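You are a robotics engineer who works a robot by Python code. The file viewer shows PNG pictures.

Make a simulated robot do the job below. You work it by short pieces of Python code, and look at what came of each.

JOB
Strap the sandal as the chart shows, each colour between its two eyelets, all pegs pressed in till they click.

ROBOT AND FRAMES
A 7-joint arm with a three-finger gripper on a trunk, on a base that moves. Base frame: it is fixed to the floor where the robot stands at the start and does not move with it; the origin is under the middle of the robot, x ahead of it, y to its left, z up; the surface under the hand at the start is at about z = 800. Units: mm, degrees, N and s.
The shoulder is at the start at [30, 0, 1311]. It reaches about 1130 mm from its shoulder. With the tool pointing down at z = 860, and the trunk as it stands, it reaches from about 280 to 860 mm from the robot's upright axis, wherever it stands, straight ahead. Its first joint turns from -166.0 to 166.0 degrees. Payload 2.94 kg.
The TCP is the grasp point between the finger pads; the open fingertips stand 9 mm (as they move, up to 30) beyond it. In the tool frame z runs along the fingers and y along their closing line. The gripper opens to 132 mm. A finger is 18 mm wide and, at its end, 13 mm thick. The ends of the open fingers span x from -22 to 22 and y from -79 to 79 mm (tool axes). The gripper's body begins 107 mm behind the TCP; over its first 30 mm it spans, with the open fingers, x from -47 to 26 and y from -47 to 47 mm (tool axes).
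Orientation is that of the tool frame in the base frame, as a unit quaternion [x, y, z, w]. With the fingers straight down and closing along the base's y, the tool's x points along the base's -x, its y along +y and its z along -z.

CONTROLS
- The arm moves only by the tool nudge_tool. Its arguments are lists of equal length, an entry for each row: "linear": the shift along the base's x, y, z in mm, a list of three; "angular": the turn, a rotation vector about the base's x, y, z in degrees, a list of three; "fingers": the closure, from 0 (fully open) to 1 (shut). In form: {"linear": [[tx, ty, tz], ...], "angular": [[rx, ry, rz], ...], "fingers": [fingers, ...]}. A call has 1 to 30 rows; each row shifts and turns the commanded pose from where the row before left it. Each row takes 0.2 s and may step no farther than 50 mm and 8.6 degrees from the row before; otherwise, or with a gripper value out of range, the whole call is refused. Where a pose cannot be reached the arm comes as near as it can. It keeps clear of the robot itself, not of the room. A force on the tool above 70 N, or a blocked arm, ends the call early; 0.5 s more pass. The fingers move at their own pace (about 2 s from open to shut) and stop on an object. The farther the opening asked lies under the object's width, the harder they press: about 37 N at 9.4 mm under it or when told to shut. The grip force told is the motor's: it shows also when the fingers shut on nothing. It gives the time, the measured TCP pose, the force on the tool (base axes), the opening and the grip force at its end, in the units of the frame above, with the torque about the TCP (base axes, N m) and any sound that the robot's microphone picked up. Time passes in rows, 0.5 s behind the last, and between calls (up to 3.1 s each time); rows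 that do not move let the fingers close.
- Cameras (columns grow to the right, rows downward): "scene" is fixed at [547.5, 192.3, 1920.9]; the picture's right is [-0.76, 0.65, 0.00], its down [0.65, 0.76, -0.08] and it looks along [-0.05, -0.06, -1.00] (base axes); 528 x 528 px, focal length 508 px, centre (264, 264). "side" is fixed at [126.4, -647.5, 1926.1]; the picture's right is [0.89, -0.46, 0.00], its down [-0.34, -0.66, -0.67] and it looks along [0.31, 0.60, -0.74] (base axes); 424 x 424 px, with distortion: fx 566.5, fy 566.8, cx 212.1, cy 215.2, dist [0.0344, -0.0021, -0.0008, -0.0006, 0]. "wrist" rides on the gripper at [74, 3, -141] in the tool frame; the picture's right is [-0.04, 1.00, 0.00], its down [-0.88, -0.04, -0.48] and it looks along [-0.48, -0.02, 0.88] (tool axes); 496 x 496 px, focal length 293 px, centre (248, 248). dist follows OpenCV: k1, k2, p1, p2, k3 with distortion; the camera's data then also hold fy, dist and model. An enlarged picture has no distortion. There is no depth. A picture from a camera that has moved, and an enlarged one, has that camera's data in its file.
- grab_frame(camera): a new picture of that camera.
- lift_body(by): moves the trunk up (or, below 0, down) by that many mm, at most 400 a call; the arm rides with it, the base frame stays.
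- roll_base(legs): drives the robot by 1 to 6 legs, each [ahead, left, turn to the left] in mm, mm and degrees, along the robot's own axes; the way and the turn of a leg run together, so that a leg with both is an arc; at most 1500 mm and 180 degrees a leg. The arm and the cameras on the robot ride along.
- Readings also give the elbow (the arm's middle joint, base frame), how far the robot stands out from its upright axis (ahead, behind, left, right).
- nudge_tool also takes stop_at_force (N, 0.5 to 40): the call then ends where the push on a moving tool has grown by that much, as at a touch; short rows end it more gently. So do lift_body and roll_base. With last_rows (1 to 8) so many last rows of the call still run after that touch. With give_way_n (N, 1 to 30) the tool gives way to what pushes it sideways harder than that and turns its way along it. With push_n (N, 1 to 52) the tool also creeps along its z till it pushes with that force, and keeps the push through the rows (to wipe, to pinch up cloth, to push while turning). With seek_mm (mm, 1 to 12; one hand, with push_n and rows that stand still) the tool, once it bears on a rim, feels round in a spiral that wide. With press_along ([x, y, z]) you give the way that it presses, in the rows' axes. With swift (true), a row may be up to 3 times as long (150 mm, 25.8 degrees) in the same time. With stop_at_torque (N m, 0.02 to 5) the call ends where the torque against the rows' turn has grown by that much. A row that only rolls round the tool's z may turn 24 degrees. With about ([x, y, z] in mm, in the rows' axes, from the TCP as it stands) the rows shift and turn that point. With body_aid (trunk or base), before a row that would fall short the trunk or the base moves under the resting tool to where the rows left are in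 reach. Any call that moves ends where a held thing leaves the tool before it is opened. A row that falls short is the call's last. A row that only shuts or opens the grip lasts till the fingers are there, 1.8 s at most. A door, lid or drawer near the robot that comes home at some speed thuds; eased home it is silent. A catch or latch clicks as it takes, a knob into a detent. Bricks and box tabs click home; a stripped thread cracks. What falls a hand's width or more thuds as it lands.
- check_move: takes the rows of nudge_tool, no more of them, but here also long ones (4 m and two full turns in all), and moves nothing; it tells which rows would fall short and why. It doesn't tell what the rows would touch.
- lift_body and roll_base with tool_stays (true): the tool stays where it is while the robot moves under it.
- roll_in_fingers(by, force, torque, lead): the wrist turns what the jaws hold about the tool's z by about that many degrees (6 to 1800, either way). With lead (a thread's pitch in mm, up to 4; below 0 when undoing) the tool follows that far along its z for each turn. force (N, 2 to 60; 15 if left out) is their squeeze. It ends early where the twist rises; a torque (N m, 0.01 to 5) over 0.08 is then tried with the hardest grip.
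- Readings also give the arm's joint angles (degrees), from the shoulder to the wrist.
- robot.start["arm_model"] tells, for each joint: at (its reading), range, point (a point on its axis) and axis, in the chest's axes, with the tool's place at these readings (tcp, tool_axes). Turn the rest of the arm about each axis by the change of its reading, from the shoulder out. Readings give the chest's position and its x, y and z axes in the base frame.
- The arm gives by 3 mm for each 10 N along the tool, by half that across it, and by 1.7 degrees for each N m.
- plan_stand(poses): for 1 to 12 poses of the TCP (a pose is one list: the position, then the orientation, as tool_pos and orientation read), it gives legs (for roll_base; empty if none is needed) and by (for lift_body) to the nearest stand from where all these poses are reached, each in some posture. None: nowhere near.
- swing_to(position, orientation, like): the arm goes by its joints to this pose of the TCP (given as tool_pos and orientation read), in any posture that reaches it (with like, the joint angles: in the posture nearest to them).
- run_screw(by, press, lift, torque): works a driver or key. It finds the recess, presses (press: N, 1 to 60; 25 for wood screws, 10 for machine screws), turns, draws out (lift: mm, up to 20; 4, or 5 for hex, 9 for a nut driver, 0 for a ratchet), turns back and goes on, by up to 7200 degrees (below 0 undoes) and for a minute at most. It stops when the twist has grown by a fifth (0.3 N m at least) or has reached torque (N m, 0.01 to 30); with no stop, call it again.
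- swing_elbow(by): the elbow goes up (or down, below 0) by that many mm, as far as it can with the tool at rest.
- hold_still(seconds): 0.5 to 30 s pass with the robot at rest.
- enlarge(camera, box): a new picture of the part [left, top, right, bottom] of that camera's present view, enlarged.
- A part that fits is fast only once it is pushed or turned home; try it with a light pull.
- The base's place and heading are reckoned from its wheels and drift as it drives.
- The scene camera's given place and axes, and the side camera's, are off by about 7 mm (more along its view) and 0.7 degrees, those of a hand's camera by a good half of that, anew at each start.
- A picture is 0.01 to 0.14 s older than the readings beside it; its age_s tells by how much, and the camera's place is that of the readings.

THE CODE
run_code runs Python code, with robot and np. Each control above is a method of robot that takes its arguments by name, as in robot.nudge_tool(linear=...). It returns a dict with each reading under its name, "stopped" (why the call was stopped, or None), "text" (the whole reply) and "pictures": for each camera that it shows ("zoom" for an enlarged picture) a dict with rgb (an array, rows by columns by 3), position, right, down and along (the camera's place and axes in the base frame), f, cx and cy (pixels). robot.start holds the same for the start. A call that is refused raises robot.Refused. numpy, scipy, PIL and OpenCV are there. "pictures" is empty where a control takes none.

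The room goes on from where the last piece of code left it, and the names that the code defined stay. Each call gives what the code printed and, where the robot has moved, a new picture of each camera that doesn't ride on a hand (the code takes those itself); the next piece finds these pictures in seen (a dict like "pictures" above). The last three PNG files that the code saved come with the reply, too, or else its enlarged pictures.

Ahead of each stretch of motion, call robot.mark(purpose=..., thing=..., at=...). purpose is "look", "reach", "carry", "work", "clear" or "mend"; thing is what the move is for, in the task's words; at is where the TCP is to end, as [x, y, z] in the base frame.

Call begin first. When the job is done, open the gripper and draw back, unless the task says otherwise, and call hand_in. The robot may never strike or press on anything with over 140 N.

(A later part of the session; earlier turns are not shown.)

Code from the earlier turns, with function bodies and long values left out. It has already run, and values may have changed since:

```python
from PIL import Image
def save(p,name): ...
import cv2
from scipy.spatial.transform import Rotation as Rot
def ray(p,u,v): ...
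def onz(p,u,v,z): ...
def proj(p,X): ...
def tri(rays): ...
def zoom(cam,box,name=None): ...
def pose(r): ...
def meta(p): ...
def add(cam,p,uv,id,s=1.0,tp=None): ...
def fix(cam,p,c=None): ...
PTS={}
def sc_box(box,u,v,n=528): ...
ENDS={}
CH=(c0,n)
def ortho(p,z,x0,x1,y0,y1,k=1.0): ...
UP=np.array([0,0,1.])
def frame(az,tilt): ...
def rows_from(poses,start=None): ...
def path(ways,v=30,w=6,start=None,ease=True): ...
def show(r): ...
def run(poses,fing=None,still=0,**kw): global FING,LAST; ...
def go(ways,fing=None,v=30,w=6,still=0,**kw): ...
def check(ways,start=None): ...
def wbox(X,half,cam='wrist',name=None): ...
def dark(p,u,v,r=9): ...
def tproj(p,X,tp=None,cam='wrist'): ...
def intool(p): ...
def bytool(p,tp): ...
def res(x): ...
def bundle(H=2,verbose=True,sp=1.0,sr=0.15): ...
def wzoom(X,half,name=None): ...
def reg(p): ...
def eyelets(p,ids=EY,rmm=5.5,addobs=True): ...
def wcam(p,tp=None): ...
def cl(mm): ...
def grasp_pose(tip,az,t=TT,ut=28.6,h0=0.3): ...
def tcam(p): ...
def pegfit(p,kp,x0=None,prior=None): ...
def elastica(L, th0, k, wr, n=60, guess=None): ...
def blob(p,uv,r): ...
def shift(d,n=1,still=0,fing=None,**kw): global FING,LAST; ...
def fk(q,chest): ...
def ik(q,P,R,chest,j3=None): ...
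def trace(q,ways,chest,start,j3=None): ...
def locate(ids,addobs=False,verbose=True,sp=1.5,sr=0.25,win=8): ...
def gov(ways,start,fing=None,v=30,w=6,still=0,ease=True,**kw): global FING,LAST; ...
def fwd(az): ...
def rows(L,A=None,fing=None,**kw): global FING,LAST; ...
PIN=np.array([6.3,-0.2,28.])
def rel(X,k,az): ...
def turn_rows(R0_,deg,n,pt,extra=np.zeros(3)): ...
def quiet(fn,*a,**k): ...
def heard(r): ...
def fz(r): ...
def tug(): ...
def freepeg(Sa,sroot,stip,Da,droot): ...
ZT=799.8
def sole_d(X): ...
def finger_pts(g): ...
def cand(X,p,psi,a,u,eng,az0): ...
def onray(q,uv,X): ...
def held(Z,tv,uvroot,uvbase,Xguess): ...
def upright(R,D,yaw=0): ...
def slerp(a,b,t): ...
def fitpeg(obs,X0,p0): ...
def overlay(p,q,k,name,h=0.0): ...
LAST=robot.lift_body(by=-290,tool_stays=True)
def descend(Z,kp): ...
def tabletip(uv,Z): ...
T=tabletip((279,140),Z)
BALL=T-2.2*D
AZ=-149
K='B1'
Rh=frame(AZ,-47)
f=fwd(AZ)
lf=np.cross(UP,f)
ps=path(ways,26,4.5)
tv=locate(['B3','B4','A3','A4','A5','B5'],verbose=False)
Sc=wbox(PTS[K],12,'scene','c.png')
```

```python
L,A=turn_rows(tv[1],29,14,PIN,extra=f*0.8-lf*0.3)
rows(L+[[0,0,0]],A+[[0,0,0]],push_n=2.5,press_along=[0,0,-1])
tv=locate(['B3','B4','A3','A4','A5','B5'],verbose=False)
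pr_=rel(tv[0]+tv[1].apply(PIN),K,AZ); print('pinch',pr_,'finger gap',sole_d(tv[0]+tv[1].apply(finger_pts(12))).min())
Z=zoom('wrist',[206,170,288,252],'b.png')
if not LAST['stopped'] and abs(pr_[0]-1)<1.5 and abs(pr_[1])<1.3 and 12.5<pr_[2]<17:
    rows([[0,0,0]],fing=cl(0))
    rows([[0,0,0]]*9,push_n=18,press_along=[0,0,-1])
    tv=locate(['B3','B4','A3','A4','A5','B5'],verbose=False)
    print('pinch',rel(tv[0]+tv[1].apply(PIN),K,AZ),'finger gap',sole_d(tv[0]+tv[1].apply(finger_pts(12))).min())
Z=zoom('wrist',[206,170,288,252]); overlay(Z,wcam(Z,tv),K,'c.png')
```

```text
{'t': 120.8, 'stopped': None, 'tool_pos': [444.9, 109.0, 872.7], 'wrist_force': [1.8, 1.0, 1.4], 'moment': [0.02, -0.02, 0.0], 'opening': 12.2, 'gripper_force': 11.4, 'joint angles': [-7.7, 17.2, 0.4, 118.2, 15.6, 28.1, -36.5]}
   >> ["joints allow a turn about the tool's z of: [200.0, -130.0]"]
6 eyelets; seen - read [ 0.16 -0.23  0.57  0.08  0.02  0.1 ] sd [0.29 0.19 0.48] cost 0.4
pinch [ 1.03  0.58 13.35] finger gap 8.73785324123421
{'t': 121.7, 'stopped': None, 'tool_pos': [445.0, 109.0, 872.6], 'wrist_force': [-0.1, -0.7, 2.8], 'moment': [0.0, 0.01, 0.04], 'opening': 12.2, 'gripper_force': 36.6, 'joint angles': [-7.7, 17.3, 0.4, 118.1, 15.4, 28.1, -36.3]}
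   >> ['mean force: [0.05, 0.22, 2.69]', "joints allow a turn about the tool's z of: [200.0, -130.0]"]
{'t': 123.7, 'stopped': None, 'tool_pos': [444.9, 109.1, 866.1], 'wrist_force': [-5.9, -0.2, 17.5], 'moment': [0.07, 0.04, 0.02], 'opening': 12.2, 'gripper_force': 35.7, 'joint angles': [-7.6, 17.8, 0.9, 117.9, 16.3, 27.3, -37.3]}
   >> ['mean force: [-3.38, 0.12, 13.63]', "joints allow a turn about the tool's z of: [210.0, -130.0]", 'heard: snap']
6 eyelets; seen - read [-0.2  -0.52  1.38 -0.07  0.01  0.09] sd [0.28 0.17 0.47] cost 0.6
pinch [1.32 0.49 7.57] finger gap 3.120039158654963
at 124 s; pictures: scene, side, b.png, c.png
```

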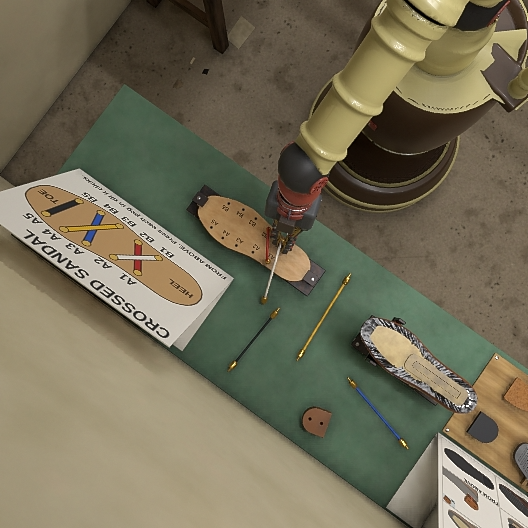

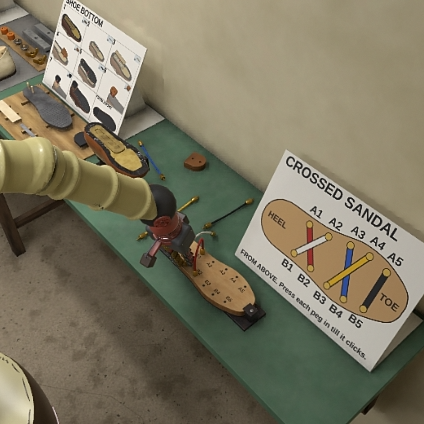

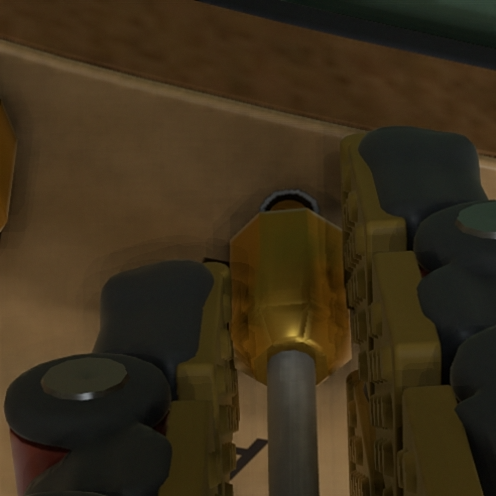

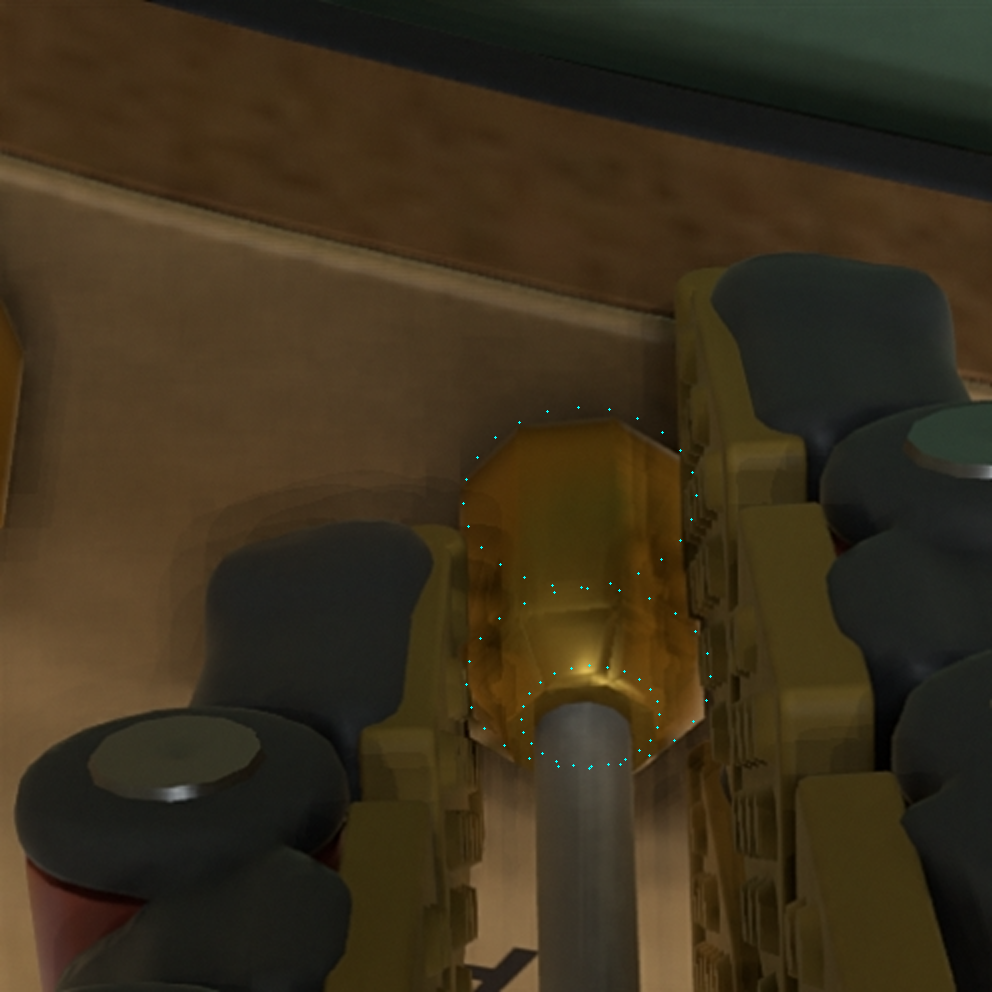

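```python
robot.mark(purpose='work',thing='light pull on the white strap peg in B1',at=[445,109,867])
z0=tv[0][2]; print(tug()); tv=locate(['B3','B4','A3','A4','A5','B5'],verbose=False); print('rose',tv[0][2]-z0)
Sa=zoom('scene',[250,284,278,312],'a.png'); Da=zoom('side',[198,222,226,250],'b.png'); zoom('scene',[220,220,330,330],'c.png');
```

```text
up 6.1 force [-2.47, 0.17, 7.32] [445.0, 109.2, 866.1] []
up 3.3 force [-0.92, 0.1, -0.32] [445.0, 109.2, 866.1] []
up 0.9 force [-1.5, -0.67, -6.09] [445.0, 109.3, 866.2] []
True
6 eyelets; seen - read [-0.21 -0.57  1.27 -0.05  0.09  0.1 ] sd [0.28 0.17 0.47] cost 0.7
rose -0.014011785983257141
at 126 s; pictures: scene, side, a.png, b.png, c.png
```

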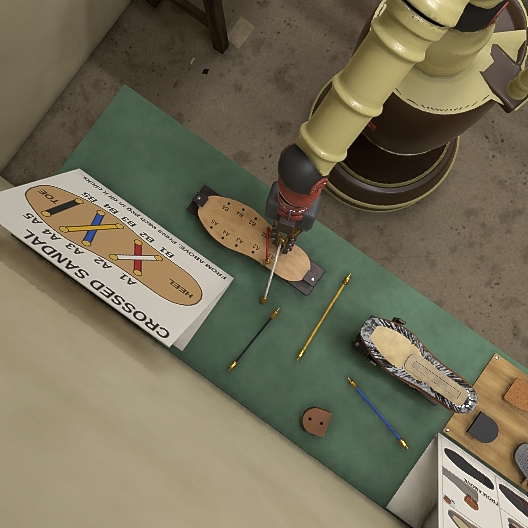

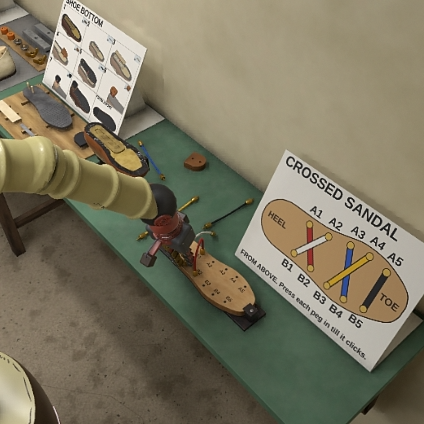

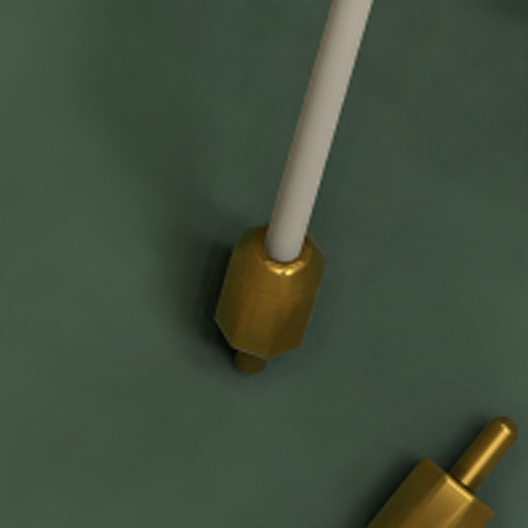

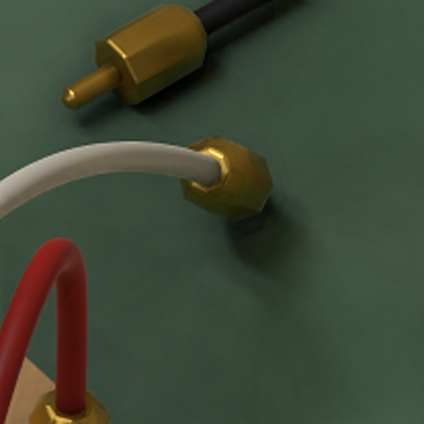

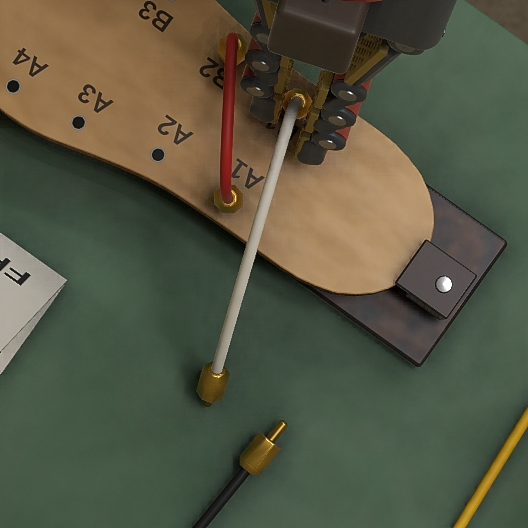

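```python
def tug():
    F=LAST['wrist_force'][2]
    for i in range(6):
        dz=max((F+4.5)/3.4 if F>6 else (F+4.0)/5.0,0.4)
        r=quiet(rows,[[0,0,dz/2]]*2+[[0,0,0]]*2); F=fz(r); print('up',round(dz,1),'force',r.get('mean force'),r['tool_pos'],heard(r))
        if F<-2.0: return True
    return False
Xw,pw_=freepeg(Sa,(286,250),(248,369),Da,(209,167))
d=Xw-PTS['B1']; print(np.hypot(*d[:2]),np.degrees(np.arctan2(d[1],d[0])))
def arch_pts(a,b,H):
    A,B=PTS[a],PTS[b]; t=np.linspace(0,np.pi,40); c=(A+B)/2; e=(A-B)/2; r=np.linalg.norm(e)
    P=[c+e*np.cos(x)+UP*(H-r+r*np.sin(x)) for x in t]+[X+UP*h for X in (A,B) for h in np.arange(17,H-r,3)]
    return np.array(P)
def head_pts(k): return np.array([PTS[k]+UP*h for h in (2,6,10,13)])
def seg_pts(a,b,n=30): return np.array([a+(b-a)*t for t in np.linspace(0,1,n)])
def box_d(Pl,g):
    """distance of tool-frame points to the finger boxes"""
    d=np.full(len(Pl),1e9)
    for us,sg in (((4,22),1),((-22,-4),1),((-9,9),-1)):
        for zs,th in (((10,29.5),13),((-45,10),19)):
            lo=np.array([us[0],min(sg*g/2,sg*(g/2+th)),zs[0]]); hi=np.array([us[1],max(sg*g/2,sg*(g/2+th)),zs[1]])
            q=np.maximum(lo-Pl,Pl-hi); d=np.minimum(d,np.linalg.norm(np.maximum(q,0),axis=1)+np.minimum(q.max(1),0))
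    return d
def body_pts():
    P=[[u,y,z] for u in (-47,-10,26) for y in (-47,0,47) for z in (-107,-137)]
    P+=[[u,y,z] for u in (55,95) for y in (-18,22) for z in (-128,-165)]
    P+=[[58*np.cos(a),58*np.sin(a),z] for a in np.linspace(0,6.28,12) for z in (-180,-230,-268,-310)]
    return np.array(P,float)
BP=body_pts()
c0,cn=CH; cA=np.array([577.4,101.6,802]); ce=np.array([678.8-577.4,-304.5-101.6,0]); ce/=np.linalg.norm(ce); cu=np.cross(cn,ce); cu*=np.sign(cu[2])
def chart_d(X):
    Q=X-cA; s=Q@ce; t=Q@cu; h=Q@cn
    o=np.stack([np.maximum(np.maximum(-s,s-420),0),np.maximum(t-305,0),h],1); return np.linalg.norm(np.maximum(o,0),axis=1)+np.minimum(np.max(np.stack([-s,s-420,t-305,h],1),1),0)
def clear(P_,R_,g,obst):
    W=P_+R_.apply(finger_pts(g)); out=dict(sole=sole_d(W).min(),table=W[:,2].min()-ZT,chart=chart_d(np.r_[W,P_+R_.apply(BP)]).min())
    for nm,(X,r) in obst.items(): out[nm]=box_d(R_.inv().apply(X-P_),g).min()-r
    return {k:round(float(v),1) for k,v in out.items()}
eB=ENDS['black']; dB=(eB[1]-eB[0])/np.linalg.norm(eB[1]-eB[0]); tB=PTS['blktip']
OB=dict(red=(arch_pts('A1','B2',76),2.5),redheads=(np.r_[head_pts('A1'),head_pts('B2')],6.5),blkhead=(seg_pts(tB+13*dB,tB+24*dB,5),6.5),blk=(seg_pts(tB,tB+170*dB,60),2.5))
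for psi in (-90,-45,0,45):
    for a,u in ((-12,6),(-12,0),(-15,-6),(-22,-6),(0,0)):
        P_,R_=cand(Xw,pw_,psi,a,u,6.0,-149); Dl=R_.inv().apply(pw_); Tl=R_.inv().apply(Xw+28*pw_-P_)
        s=''
        for yaw in (-30,-55,-80,-105):
            Ri=upright(R_,Dl,yaw); c=clear(PTS['A2']-11*UP-Ri.apply(Tl),Ri,22,OB); x=Ri.apply([1,0,0]); k=min(c,key=c.get)
            s+=f" | {yaw} az{np.degrees(np.arctan2(x[1],x[0])):.0f} {k} {c[k]}"
        c=clear(P_,R_,20,OB); k=min(c,key=c.get); print(psi,a,u,k,c[k],s)
```

```text
root [551.99 177.22 822.4 ] [0.3 0.3] tip [566.1  186.06 800.76] az 32.06521532479412 el -52.408007637871734
123.187603151547 32.510904754351415
-90 -12 6 table -2.8  | -30 az-89 red -7.8 | -55 az-114 red -7.9 | -80 az-139 red -0.5 | -105 az-164 red 1.5
-90 -12 0 table -1.9  | -30 az-89 red -10.3 | -55 az-114 red -7.4 | -80 az-139 red -1.3 | -105 az-164 red -0.8
-90 -15 -6 table -1.6  | -30 az-89 red -10.2 | -55 az-114 red -6.7 | -80 az-139 red -1.6 | -105 az-164 red -1.8
-90 -22 -6 table -3.1  | -30 az-89 red -8.6 | -55 az-114 red -7.7 | -80 az-139 red -0.7 | -105 az-164 red 0.3
-90 0 0 table 1.3  | -30 az-89 red -5.8 | -55 az-114 red -4.8 | -80 az-139 red -2.8 | -105 az-164 red -5.5
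-45 -12 6 table 1.5  | -30 az-134 red -0.5 | -55 az-159 red 0.9 | -80 az176 red 2.5 | -105 az151 redheads 4.9
-45 -12 0 table -0.0  | -30 az-134 red -0.7 | -55 az-159 red -1.3 | -80 az176 red 1.1 | -105 az151 redheads -0.9
-45 -15 -6 table -0.3  | -30 az-134 red -0.8 | -55 az-159 red -2.1 | -80 az176 red -1.0 | -105 az151 redheads -3.9
-45 -22 -6 table 2.7  | -30 az-134 red -0.6 | -55 az-159 red -0.1 | -80 az176 red 1.4 | -105 az151 redheads -0.8
-45 0 0 table -3.9  | -30 az-134 red -1.2 | -55 az-159 red -5.6 | -80 az176 red -4.6 | -105 az151 redheads -1.4
0 -12 6 table 8.7  | -30 az-179 red 3.0 | -55 az156 redheads 3.3 | -80 az131 sole 5.0 | -105 az106 sole 2.3
0 -12 0 table 6.1  | -30 az-179 red 0.6 | -55 az156 redheads -1.7 | -80 az131 redheads 6.0 | -105 az106 sole 3.5
0 -15 -6 table 4.9  | -30 az-179 red -1.5 | -55 az156 redheads -2.5 | -80 az131 redheads 0.8 | -105 az106 sole 3.9
0 -22 -6 table 8.1  | -30 az-179 red 1.4 | -55 az156 redheads -0.6 | -80 az131 redheads 3.2 | -105 az106 sole 2.1
0 0 0 table 2.2  | -30 az-179 red -5.7 | -55 az156 redheads -2.0 | -80 az131 redheads 5.5 | -105 az106 red 6.0
45 -12 6 table 4.7  | -30 az136 sole 5.0 | -55 az111 sole 2.3 | -80 az86 sole 2.3 | -105 az61 sole 2.3
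45 -12 0 table 3.2  | -30 az136 redheads 4.5 | -55 az111 sole 3.5 | -80 az86 sole 3.5 | -105 az61 red 1.5
45 -15 -6 table 2.4  | -30 az136 redheads -0.5 | -55 az111 sole 3.9 | -80 az86 sole 3.9 | -105 az61 red 1.0
45 -22 -6 table 4.0  | -30 az136 redheads 2.1 | -55 az111 sole 2.1 | -80 az86 sole 2.1 | -105 az61 sole 2.1
45 0 0 table 1.7  | -30 az136 redheads 4.1 | -55 az111 red 7.9 | -80 az86 red 0.6 | -105 az61 red -1.7
at 126 s; pictures: none, as the robot has not moved
```

```python
Pg,Rg=cand(Xw,pw_,0,-13,6.0,6.0,-148); zg=Rg.apply([0,0,1]); p0,r0=tv
ways=[(p0+r0.apply([0,2.5,-35])+[0,0,8],r0),(p0+r0.apply([0,6,-30])+[0,0,58]-f*25,r0),(Pg-105*zg+[0,0,6],Rg),(Pg-26*zg,Rg)]
ps=path(ways,22,5,start=tv)
print([min(clear(P_,R_,20,OB).items(),key=lambda t:t[1]) for P_,R_ in ps]); check(ways+[(Pg,Rg)],tv)
robot.mark(purpose='clear',thing='white strap peg in B1',at=[float(v) for v in ways[1][0]])
rows([[0,0,-0.8]],fing=cl(20)); 
if LAST['opening']<18: rows([[0,0,0]])
robot.mark(purpose='reach',thing='free peg of the white strap',at=[float(v) for v in Pg])
gov(ways,tv,v=22,w=5,still=1)
tv=locate(['A2','A3','A4','B3'],verbose=False)
Z=wzoom(Xw+10*pw_,45,'b.png'); Da=zoom('side',[180,210,240,270],'a.png'); zoom('wrist',[0,0,496,496],'c.png')
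print(proj(wcam(Z,tv),[Xw,Xw+17*pw_,Xw+28*pw_]))
```

```text
[('red', 0.6), ('red', 1.3), ('red', 1.8), ('red', 6.0), ('red', 4.0), ('red', 14.2), ('red', 13.6), ('red', 21.2), ('red', 35.3), ('red', 39.0), ('red', 38.6), ('red', 38.2), ('sole', 29.9), ('sole', 27.4), ('sole', 27.2)]
every row is in reach
{'t': 128.0, 'stopped': None, 'tool_pos': [445.5, 108.5, 869.4], 'wrist_force': [0.7, -0.8, -0.4], 'moment': [-0.03, -0.02, 0.03], 'opening': 20.0, 'gripper_force': 0.1, 'joint angles': [-7.8, 17.4, 0.8, 117.9, 15.3, 27.8, -36.2]}
   >> ["joints allow a turn about the tool's z of: [210.0, -130.0]"]
{'t': 131.5, 'stopped': None, 'tool_pos': [542.9, 170.4, 869.8], 'wrist_force': [0.3, 0.7, -0.1], 'moment': [0.03, 0.04, 0.01], 'opening': 20.0, 'gripper_force': 0.2, 'joint angles': [-11.3, 26.0, 1.5, 104.8, 20.4, 25.6, -37.9]}
   >> ["joints allow a turn about the tool's z of: [210.0, -130.0]"]
A2 [10.    9.66] area 19.2 REJECTED
1 eyelets; seen - read [-0.74  0.26 -0.61  0.04  0.01 -0.04] sd [0.95 0.5  1.26] cost 0.2
[[245.13 264.56]
 [244.14 248.85]
 [243.57 239.9 ]]
at 131 s; pictures: scene, side, b.png, a.png, c.png
```

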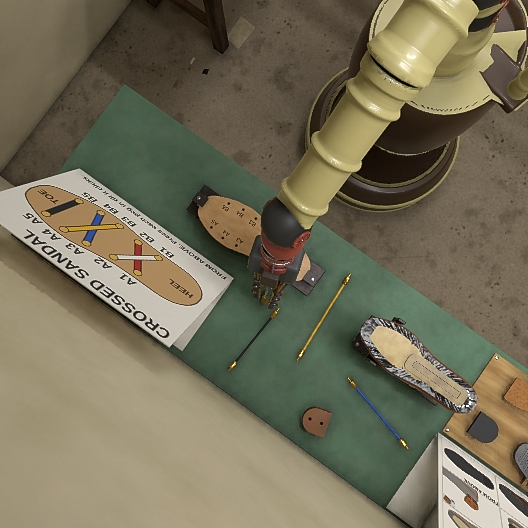

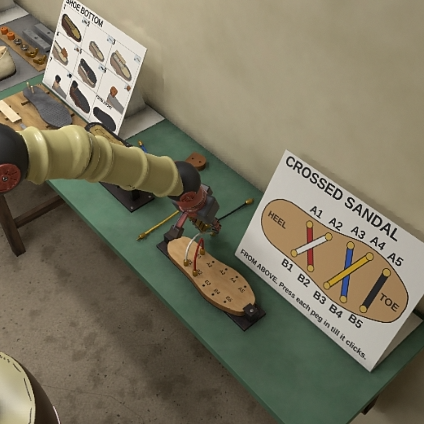

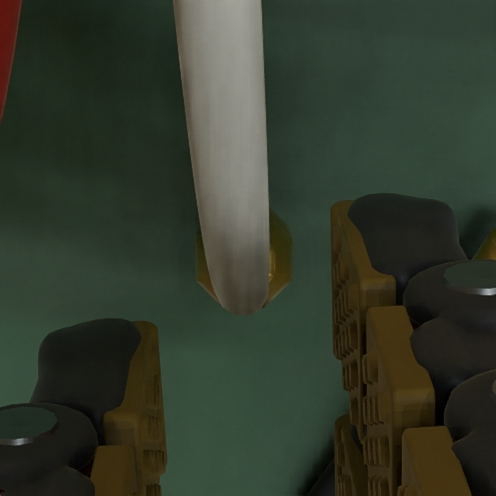

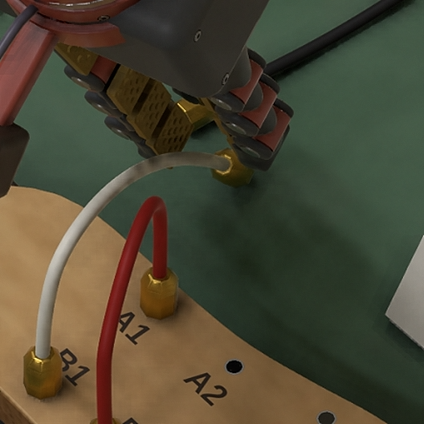

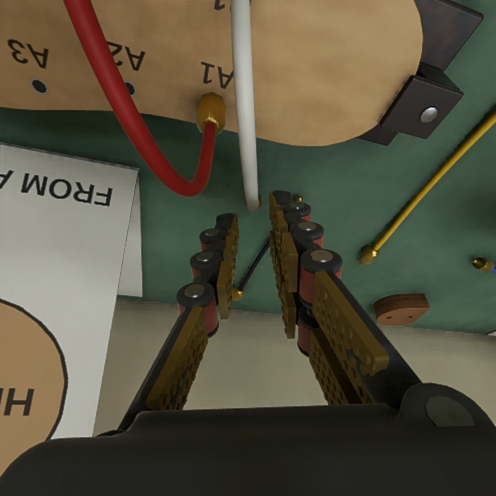

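```python
gov([(Pg,Rg)],tv,v=6,stop_at_force=4)
tv=locate(['A3','A4'],verbose=False); print(tv[0]-Pg)
Z=zoom('wrist',[206,180,288,262],'b.png'); Da=zoom('side',[198,222,226,250],'a.png')
print(proj(wcam(Z,tv),[Xw,Xw+2.7*pw_,Xw+17*pw_]))
```

```text
{'t': 133.2, 'stopped': None, 'tool_pos': [550.5, 174.5, 844.1], 'wrist_force': [0.3, -0.3, -0.6], 'moment': [0.01, 0.0, -0.02], 'opening': 20.0, 'gripper_force': 0.2, 'joint angles': [-11.6, 28.2, 2.5, 103.6, 21.7, 23.7, -39.1]}
   >> ["joints allow a turn about the tool's z of: [210.0, -130.0]"]
[-0.28 -1.95 -0.54]
[[304.73 250.77]
 [304.27 245.88]
 [302.05 222.19]]
at 133 s; pictures: scene, side, b.png, a.png
```

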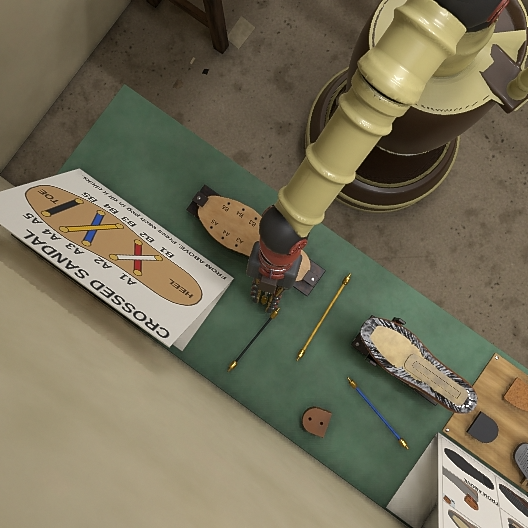

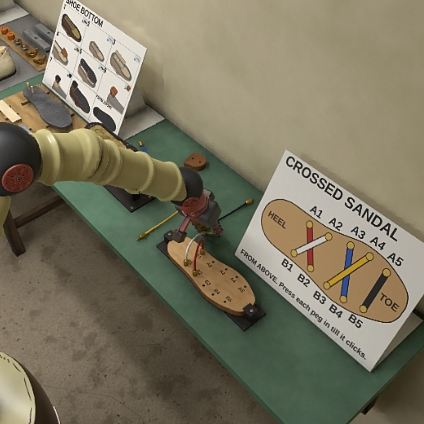

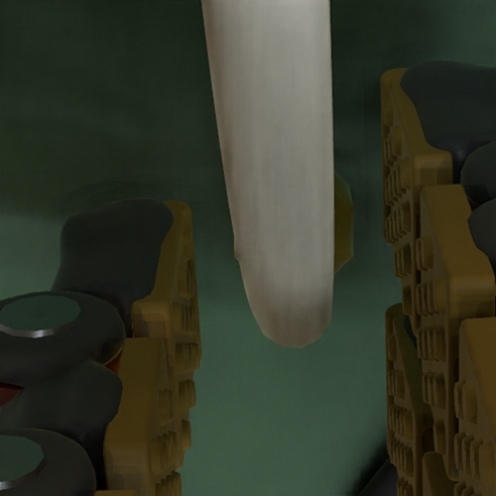

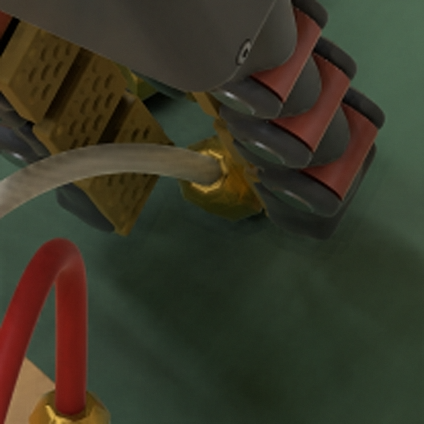

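```python
X1=onray(wcam(Z,tv),(293.5,231),Xw+2.7*pw_); l=tv[1].inv().apply(X1-tv[0]); Dl=tv[1].inv().apply(pw_); print(l,Dl,l+Dl*(26-l[2])/Dl[2])
u=(l+Dl*(26-l[2])/Dl[2])[0]
rows([tv[1].apply([u-6.0,l[1],0]),[0,0,0]])
rows([[0,0,0]],fing=cl(0))
tv=pose(LAST)
Z=zoom('wrist',[206,180,288,262],'b.png'); Da=zoom('side',[198,222,226,250],'a.png')
```

```text
[ 7.43  0.44 24.09] [-0.22 -0.    0.97] [ 7.    0.43 26.  ]
{'t': 133.6, 'stopped': None, 'tool_pos': [550.5, 174.6, 844.0], 'wrist_force': [-0.3, -0.2, -0.8], 'moment': [-0.03, -0.03, 0.03], 'opening': 20.0, 'gripper_force': 0.1, 'joint angles': [-11.6, 28.2, 2.5, 103.6, 21.7, 23.7, -39.1]}
   >> ["joints allow a turn about the tool's z of: [210.0, -130.0]"]
{'t': 134.8, 'stopped': None, 'tool_pos': [550.3, 174.6, 844.2], 'wrist_force': [0.9, -0.5, 0.8], 'moment': [-0.02, -0.04, 0.0], 'opening': 11.9, 'gripper_force': 36.7, 'joint angles': [-11.6, 28.2, 2.5, 103.6, 21.5, 23.8, -38.8]}
   >> ['mean force: [0.03, -0.16, -0.04]', "joints allow a turn about the tool's z of: [210.0, -130.0]"]
at 135 s; pictures: scene, side, b.png, a.png
```

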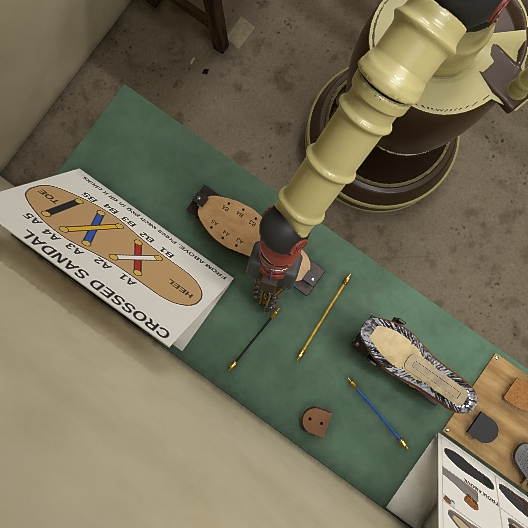

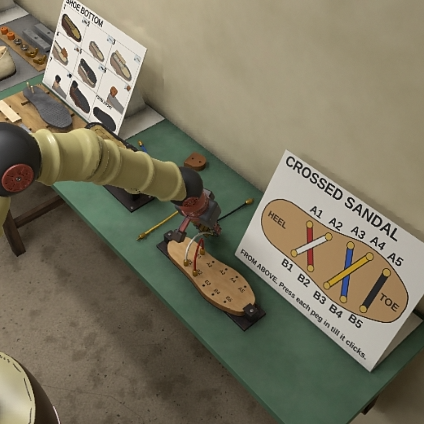

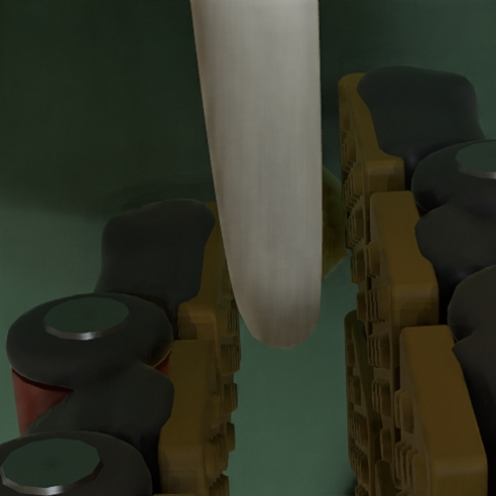

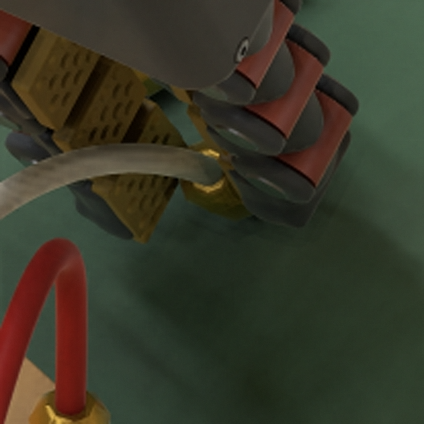

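```python
D=Dl.copy(); ROOT=l-2.7*D; ROOT[1]=0; T=ROOT+28*D; print(ROOT,T)
K='A2'; B=PTS['B1']; Ru=upright(tv[1],D); tip0=tv[0]+tv[1].apply(T)
def at(X,R): return (np.array(X)-R.apply(T),R)
def yawed(R,y): return Rot.from_rotvec(UP*np.radians(y))*R
def pol(B,r,az,z): X=B+fwd(az)*r; X[2]=z; return X
Ri=yawed(Ru,-76)
ways=[at(tip0+[-6,-4,25],slerp(tv[1],Ru,0.3)),at(pol(B,104,28,862),yawed(slerp(tv[1],Ru,0.8),-8)),at(pol(B,90,10,882),yawed(Ru,-35)),at(pol(B,76,-13,870),yawed(Ru,-66)),at(PTS[K]+[0,0,7],Ri)]
ps=path(ways,15,6,start=tv); print([min(clear(P_,R_,12,OB).items(),key=lambda t:t[1]) for P_,R_ in ps]); check(ways,tv)
robot.mark(purpose='carry',thing='second white strap peg over the red strap to eyelet A2',at=[float(v) for v in ways[-1][0]])
gov(ways,tv,v=15,w=6,still=2)
tv=locate(['B3','A3','B4','A4','B5'],verbose=False); print('tip rel',tv[0]+tv[1].apply(T)-PTS[K],tv[1].apply(D))
Z=zoom('wrist',[206,180,288,262],'b.png'); Da=wbox(PTS[K]+[0,0,16],9,'side','a.png'); zoom('wrist',[0,0,496,496],'c.png')
qd=fix('side',Da); print(proj(qd,[tv[0]+tv[1].apply(T),tv[0]+tv[1].apply(ROOT),PTS[K]]), proj(wcam(Z,tv),[tv[0]+tv[1].apply(ROOT),tv[0]+tv[1].apply(ROOT+17*D)]))
```

```text
[ 8.04  0.   21.46] [ 1.77 -0.06 48.75]
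[('table', 15.5), ('table', 24.2), ('blkhead', 33.6), ('sole', 34.1), ('sole', 35.8), ('sole', 41.4), ('red', 41.1), ('red', 37.0), ('red', 33.8), ('red', 31.4), ('red', 30.1), ('red', 30.0), ('red', 26.6), ('red', 22.7), ('red', 19.7), ('red', 18.1), ('red', 17.9), ('red', 18.9), ('red', 16.8), ('red', 15.7), ('red', 15.2), ('red', 14.8)]
every row is in reach
{'t': 139.7, 'stopped': None, 'tool_pos': [519.0, 81.4, 885.3], 'wrist_force': [0.4, -0.3, -0.5], 'moment': [0.03, 0.04, 0.03], 'opening': 11.9, 'gripper_force': 37.1, 'joint angles': [-3.5, 37.0, -2.3, 85.3, 10.2, 68.9, 42.6]}
   >> ['mean force: [-0.09, 0.27, 0.05]', "joints allow a turn about the tool's z of: [130.0, -210.0]"]
A3 [-49.09 -10.5 ] area 49.1 REJECTED
A4 [-19.36  -1.15] area 129.7 REJECTED
3 eyelets; seen - read [-0.48 -0.55  0.22 -0.03  0.02 -0.05] sd [0.36 0.44 0.9 ] cost 0.2
tip rel [-0.56  1.66  7.11] [-0.  0. -1.]
[[206.55 239.07]
 [207.57 124.67]
 [214.77 273.9 ]] [[289.41 235.88]
 [288.02 208.54]]
at 140 s; pictures: scene, side, b.png, a.png, c.png
```

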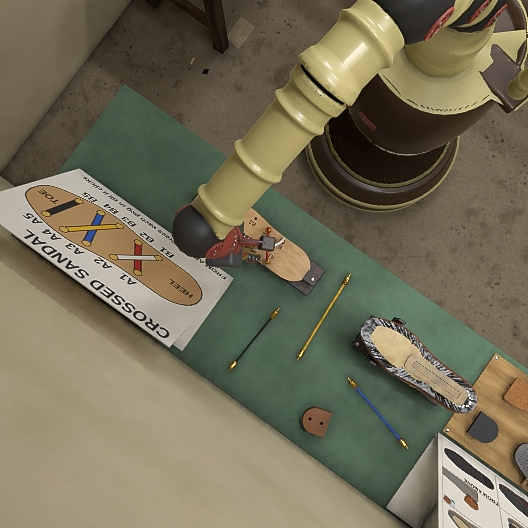

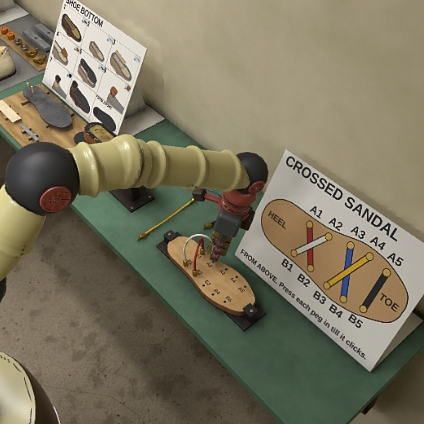

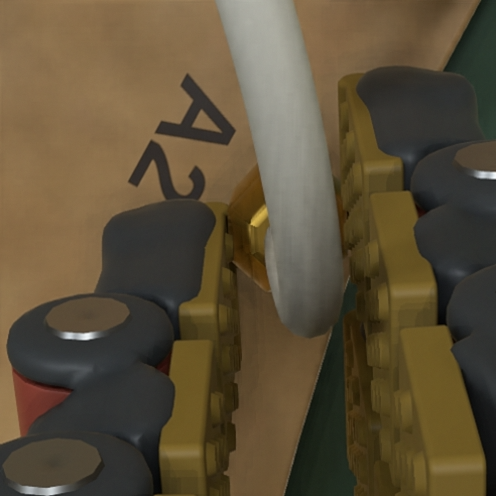

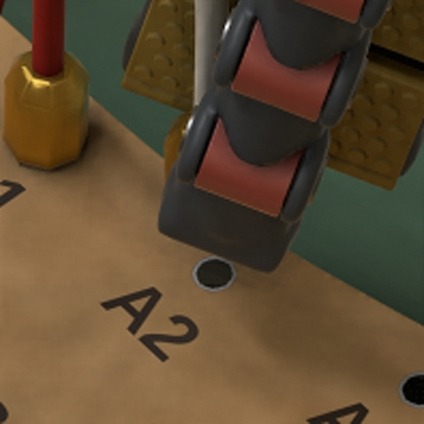

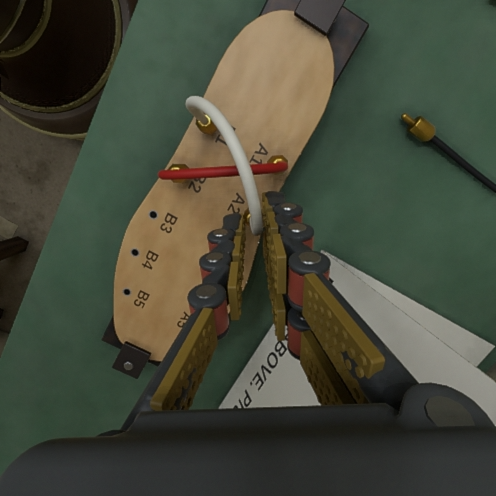

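```python
def pegdraw(p,q,X,d,yax,name,k=2):
    im=cv2.resize(np.ascontiguousarray(p['rgb']).astype(np.uint8),None,fx=k,fy=k,interpolation=cv2.INTER_CUBIC)
    im=(255*(im/255.)**0.7).astype(np.uint8)
    e1=yax-(yax@d)*d; e1/=np.linalg.norm(e1); e2=np.cross(d,e1); a=np.radians(22.5+45*np.arange(8))
    for l_,r,c in ((0,3.9,(0,255,255)),(2.7,6.5,(0,255,0)),(17,6.5,(255,0,255)),(27.5,1.3,(255,0,0))):
        for uv in proj(q,X+l_*d+r*(np.outer(np.cos(a),e1)+np.outer(np.sin(a),e2))): cv2.circle(im,(int(uv[0]*k),int(uv[1]*k)),2,c,-1)
    Image.fromarray(im).save(name)
Zz=zoom('wrist',[234,198,274,238]); pegdraw(Zz,tcam(Zz),ROOT,D,np.array([0,1.,0]),'a.png')
Sa=wbox(PTS[K]+[0,0,16],14,'scene'); pegdraw(Sa,fix('scene',Sa),tv[0]+tv[1].apply(ROOT),tv[1].apply(D),tv[1].apply([0,1.,0]),'b.png')
pegdraw(Da,qd,tv[0]+tv[1].apply(ROOT),tv[1].apply(D),tv[1].apply([0,1.,0]),'c.png')
```

```text
at 140 s; pictures: a.png, b.png, c.png
```

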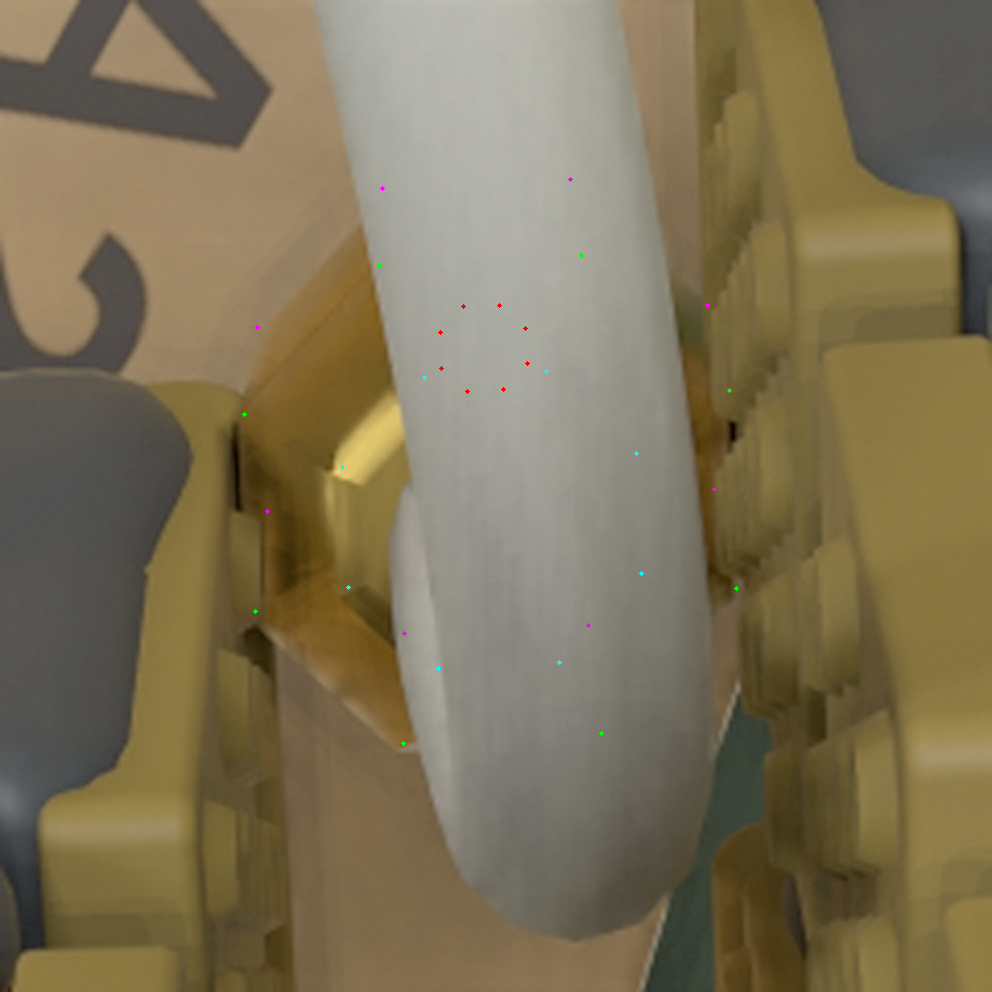

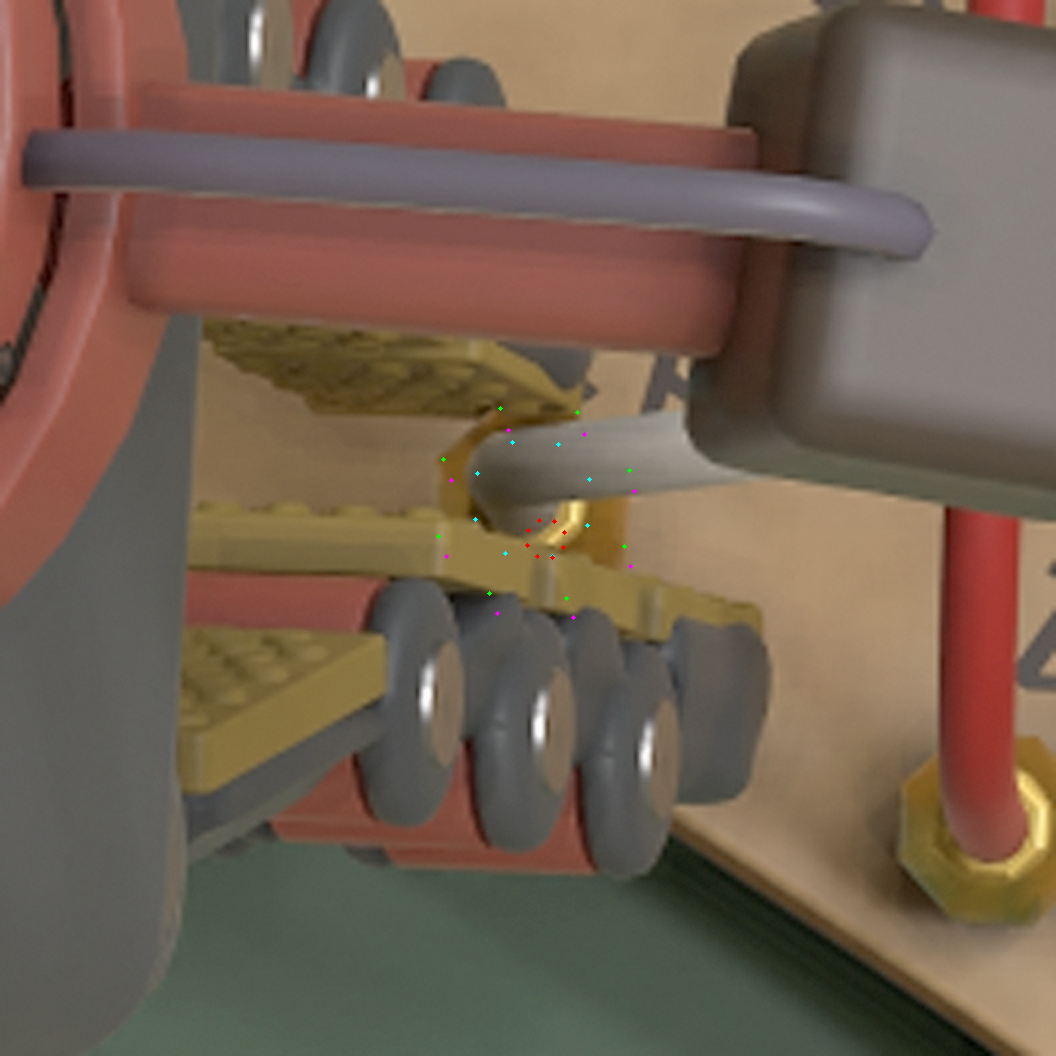

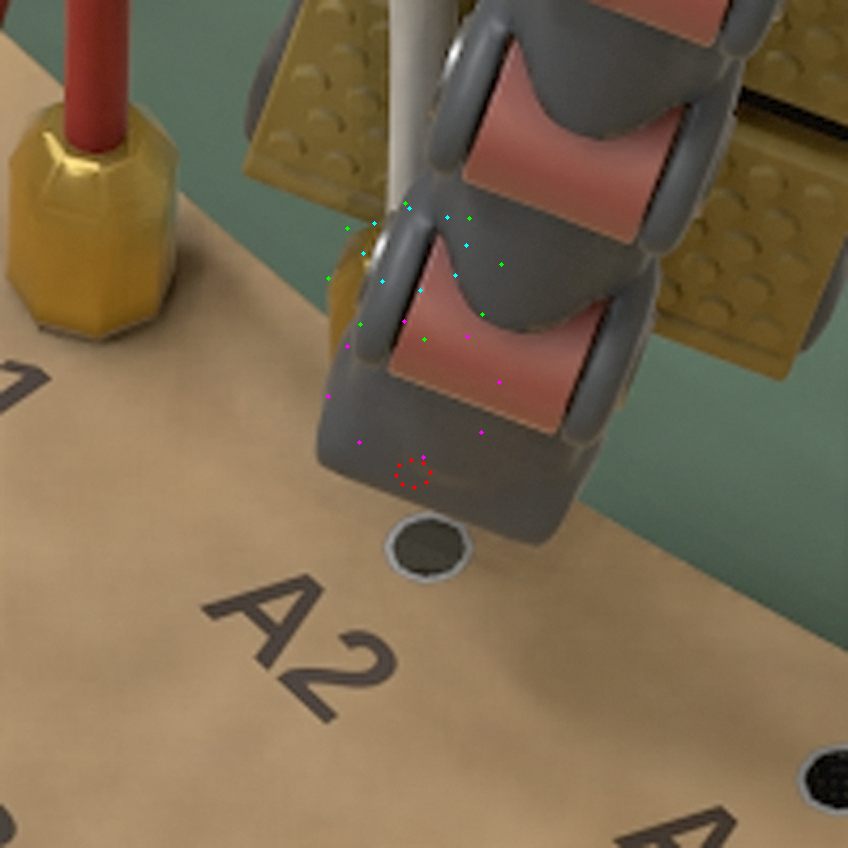

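```python
D=np.array([-np.sin(np.radians(15.5)),0,np.cos(np.radians(15.5))]); T=ROOT+28*D; Ri=upright(tv[1],D)
robot.mark(purpose='work',thing='second white strap peg into eyelet A2',at=[float(v) for v in PTS[K]+[0,0,-11]-Ri.apply(T)])
gov([(PTS[K]+[0,0,3]-Ri.apply(T),Ri)],tv,v=2.5,w=2,still=1)
def enter(ids):
    global tv
    tv=locate(ids,verbose=False); e=tv[0]+tv[1].apply(T)-PTS[K]; print('tip rel',e)
    n=int(np.ceil((e[2]+3.4)/1.3))
    rows([[-e[0],-e[1],-0.6]]+[[0,0,-(e[2]+3.4)/n]]*n,stop_at_force=5)
    tv=locate(ids,verbose=False); e=tv[0]+tv[1].apply(T)-PTS[K]; print('tip rel',e); return e
def press(ids):
    global tv
    z0=tv[0][2]; rows([[0,0,0]]*10,push_n=18,press_along=[0,0,-1])
    tv=locate(ids,verbose=False); print('sank',z0-tv[0][2],'tip rel',tv[0]+tv[1].apply(T)-PTS[K],'finger gap',sole_d(tv[0]+tv[1].apply(finger_pts(12))).min())
e=enter(['B3','B4','B5'])
if e[2]<-2.5: press(['B3','B4','B5'])
Z=zoom('wrist',[206,180,288,262],'b.png'); Da=wbox(PTS[K]+[0,0,16],9,'side'); overlay(Da,fix('side',Da),K,'a.png')
```

```text
{'t': 140.6, 'stopped': None, 'tool_pos': [520.0, 77.8, 880.7], 'wrist_force': [-0.2, 0.0, 0.1], 'moment': [-0.05, -0.01, -0.04], 'opening': 11.9, 'gripper_force': 37.3, 'joint angles': [-2.6, 38.4, -2.3, 84.0, 11.7, 70.6, 41.1]}
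   >> ["joints allow a turn about the tool's z of: [130.0, -210.0]"]
3 eyelets; seen - read [-0.5   0.18  0.71 -0.06  0.01 -0.08] sd [0.35 0.41 0.88] cost 0.3
tip rel [ 0.17 -0.76  3.48]
{'t': 142.3, 'stopped': None, 'tool_pos': [520.6, 78.6, 874.7], 'wrist_force': [0.7, -2.6, 3.1], 'moment': [-0.12, 0.03, 0.03], 'opening': 11.9, 'gripper_force': 37.2, 'joint angles': [-2.8, 38.6, -2.1, 84.0, 11.5, 70.1, 41.4]}
   >> ["joints allow a turn about the tool's z of: [130.0, -210.0]"]
3 eyelets; seen - read [-0.55  0.18  0.5  -0.03  0.02 -0.02] sd [0.33 0.4  0.86] cost 0.2
tip rel [ 0.81 -0.19 -2.78]
{'t': 144.5, 'stopped': None, 'tool_pos': [519.9, 78.1, 866.1], 'wrist_force': [-5.6, -2.2, 16.9], 'moment': [0.04, 0.29, 0.07], 'opening': 11.9, 'gripper_force': 37.3, 'joint angles': [-2.7, 39.7, -1.8, 83.3, 11.8, 69.9, 41.0]}
   >> ['mean force: [-2.82, -2.71, 13.21]', "joints allow a turn about the tool's z of: [130.0, -210.0]", 'heard: snap']
3 eyelets; seen - read [ 0.53  0.6   0.35 -0.03 -0.01  0.  ] sd [0.31 0.38 0.82] cost 0.2
sank 8.748497722352226 tip rel [  0.79  -0.01 -11.4 ] finger gap 3.6765187212665356
at 145 s; pictures: scene, side, b.png, a.png
```

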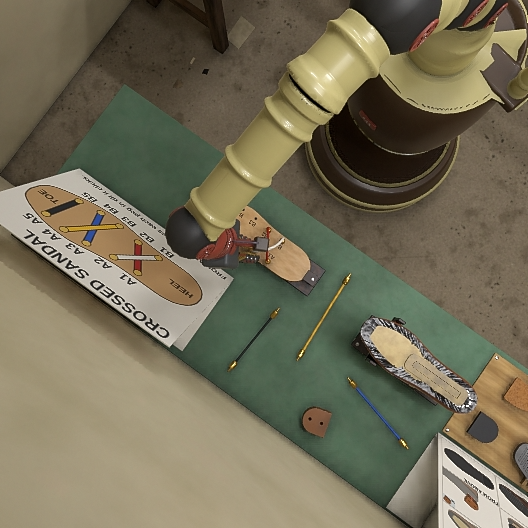

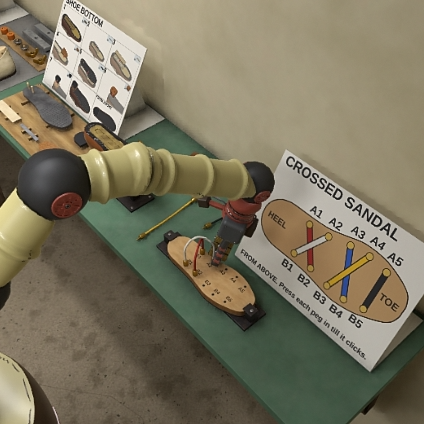

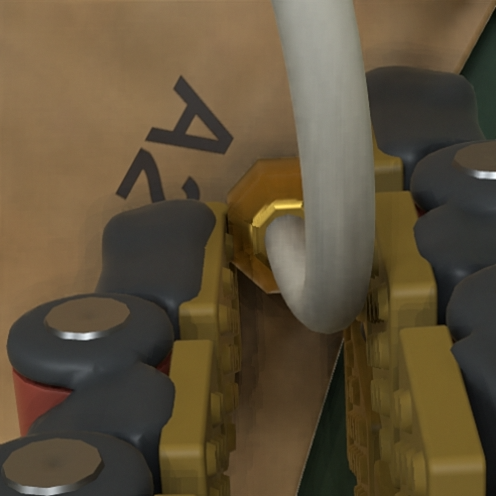

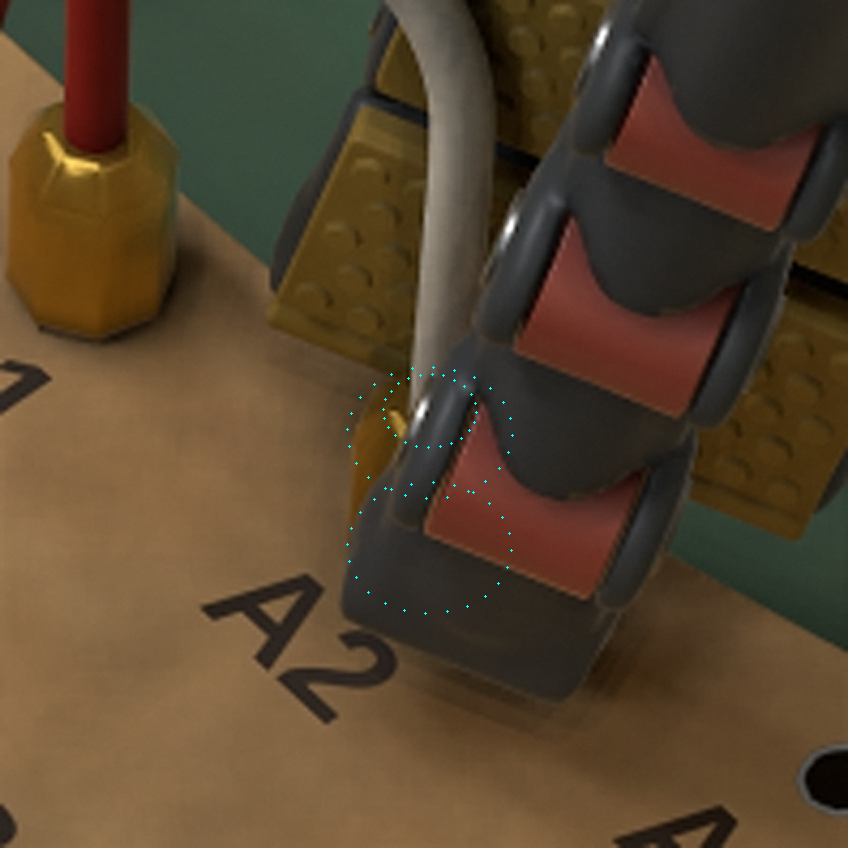

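```python
robot.mark(purpose='work',thing='light pull on the white strap peg in A2',at=[520,78,867])
z0=tv[0][2]; print(tug()); tv=locate(['B3','B4','B5'],verbose=False); print('rose',tv[0][2]-z0)
Sw=zoom('scene',[340,368,370,398],'c.png'); Sa=zoom('scene',[330,300,470,440],'a.png')
q=fix('scene',Sa)
```

```text
up 6.3 force [-1.7, -2.11, 3.39] [519.7, 78.2, 866.2] []
up 1.5 force [0.14, -2.29, -0.82] [519.6, 78.3, 866.3] []
up 0.6 force [0.01, -4.06, -2.96] [519.7, 78.4, 866.3] []
True
3 eyelets; seen - read [ 0.37  0.57  0.35 -0.02 -0.    0.03] sd [0.31 0.38 0.83] cost 0.2
rose 0.1931865143634468
at 147 s; pictures: scene, side, c.png, a.png
```

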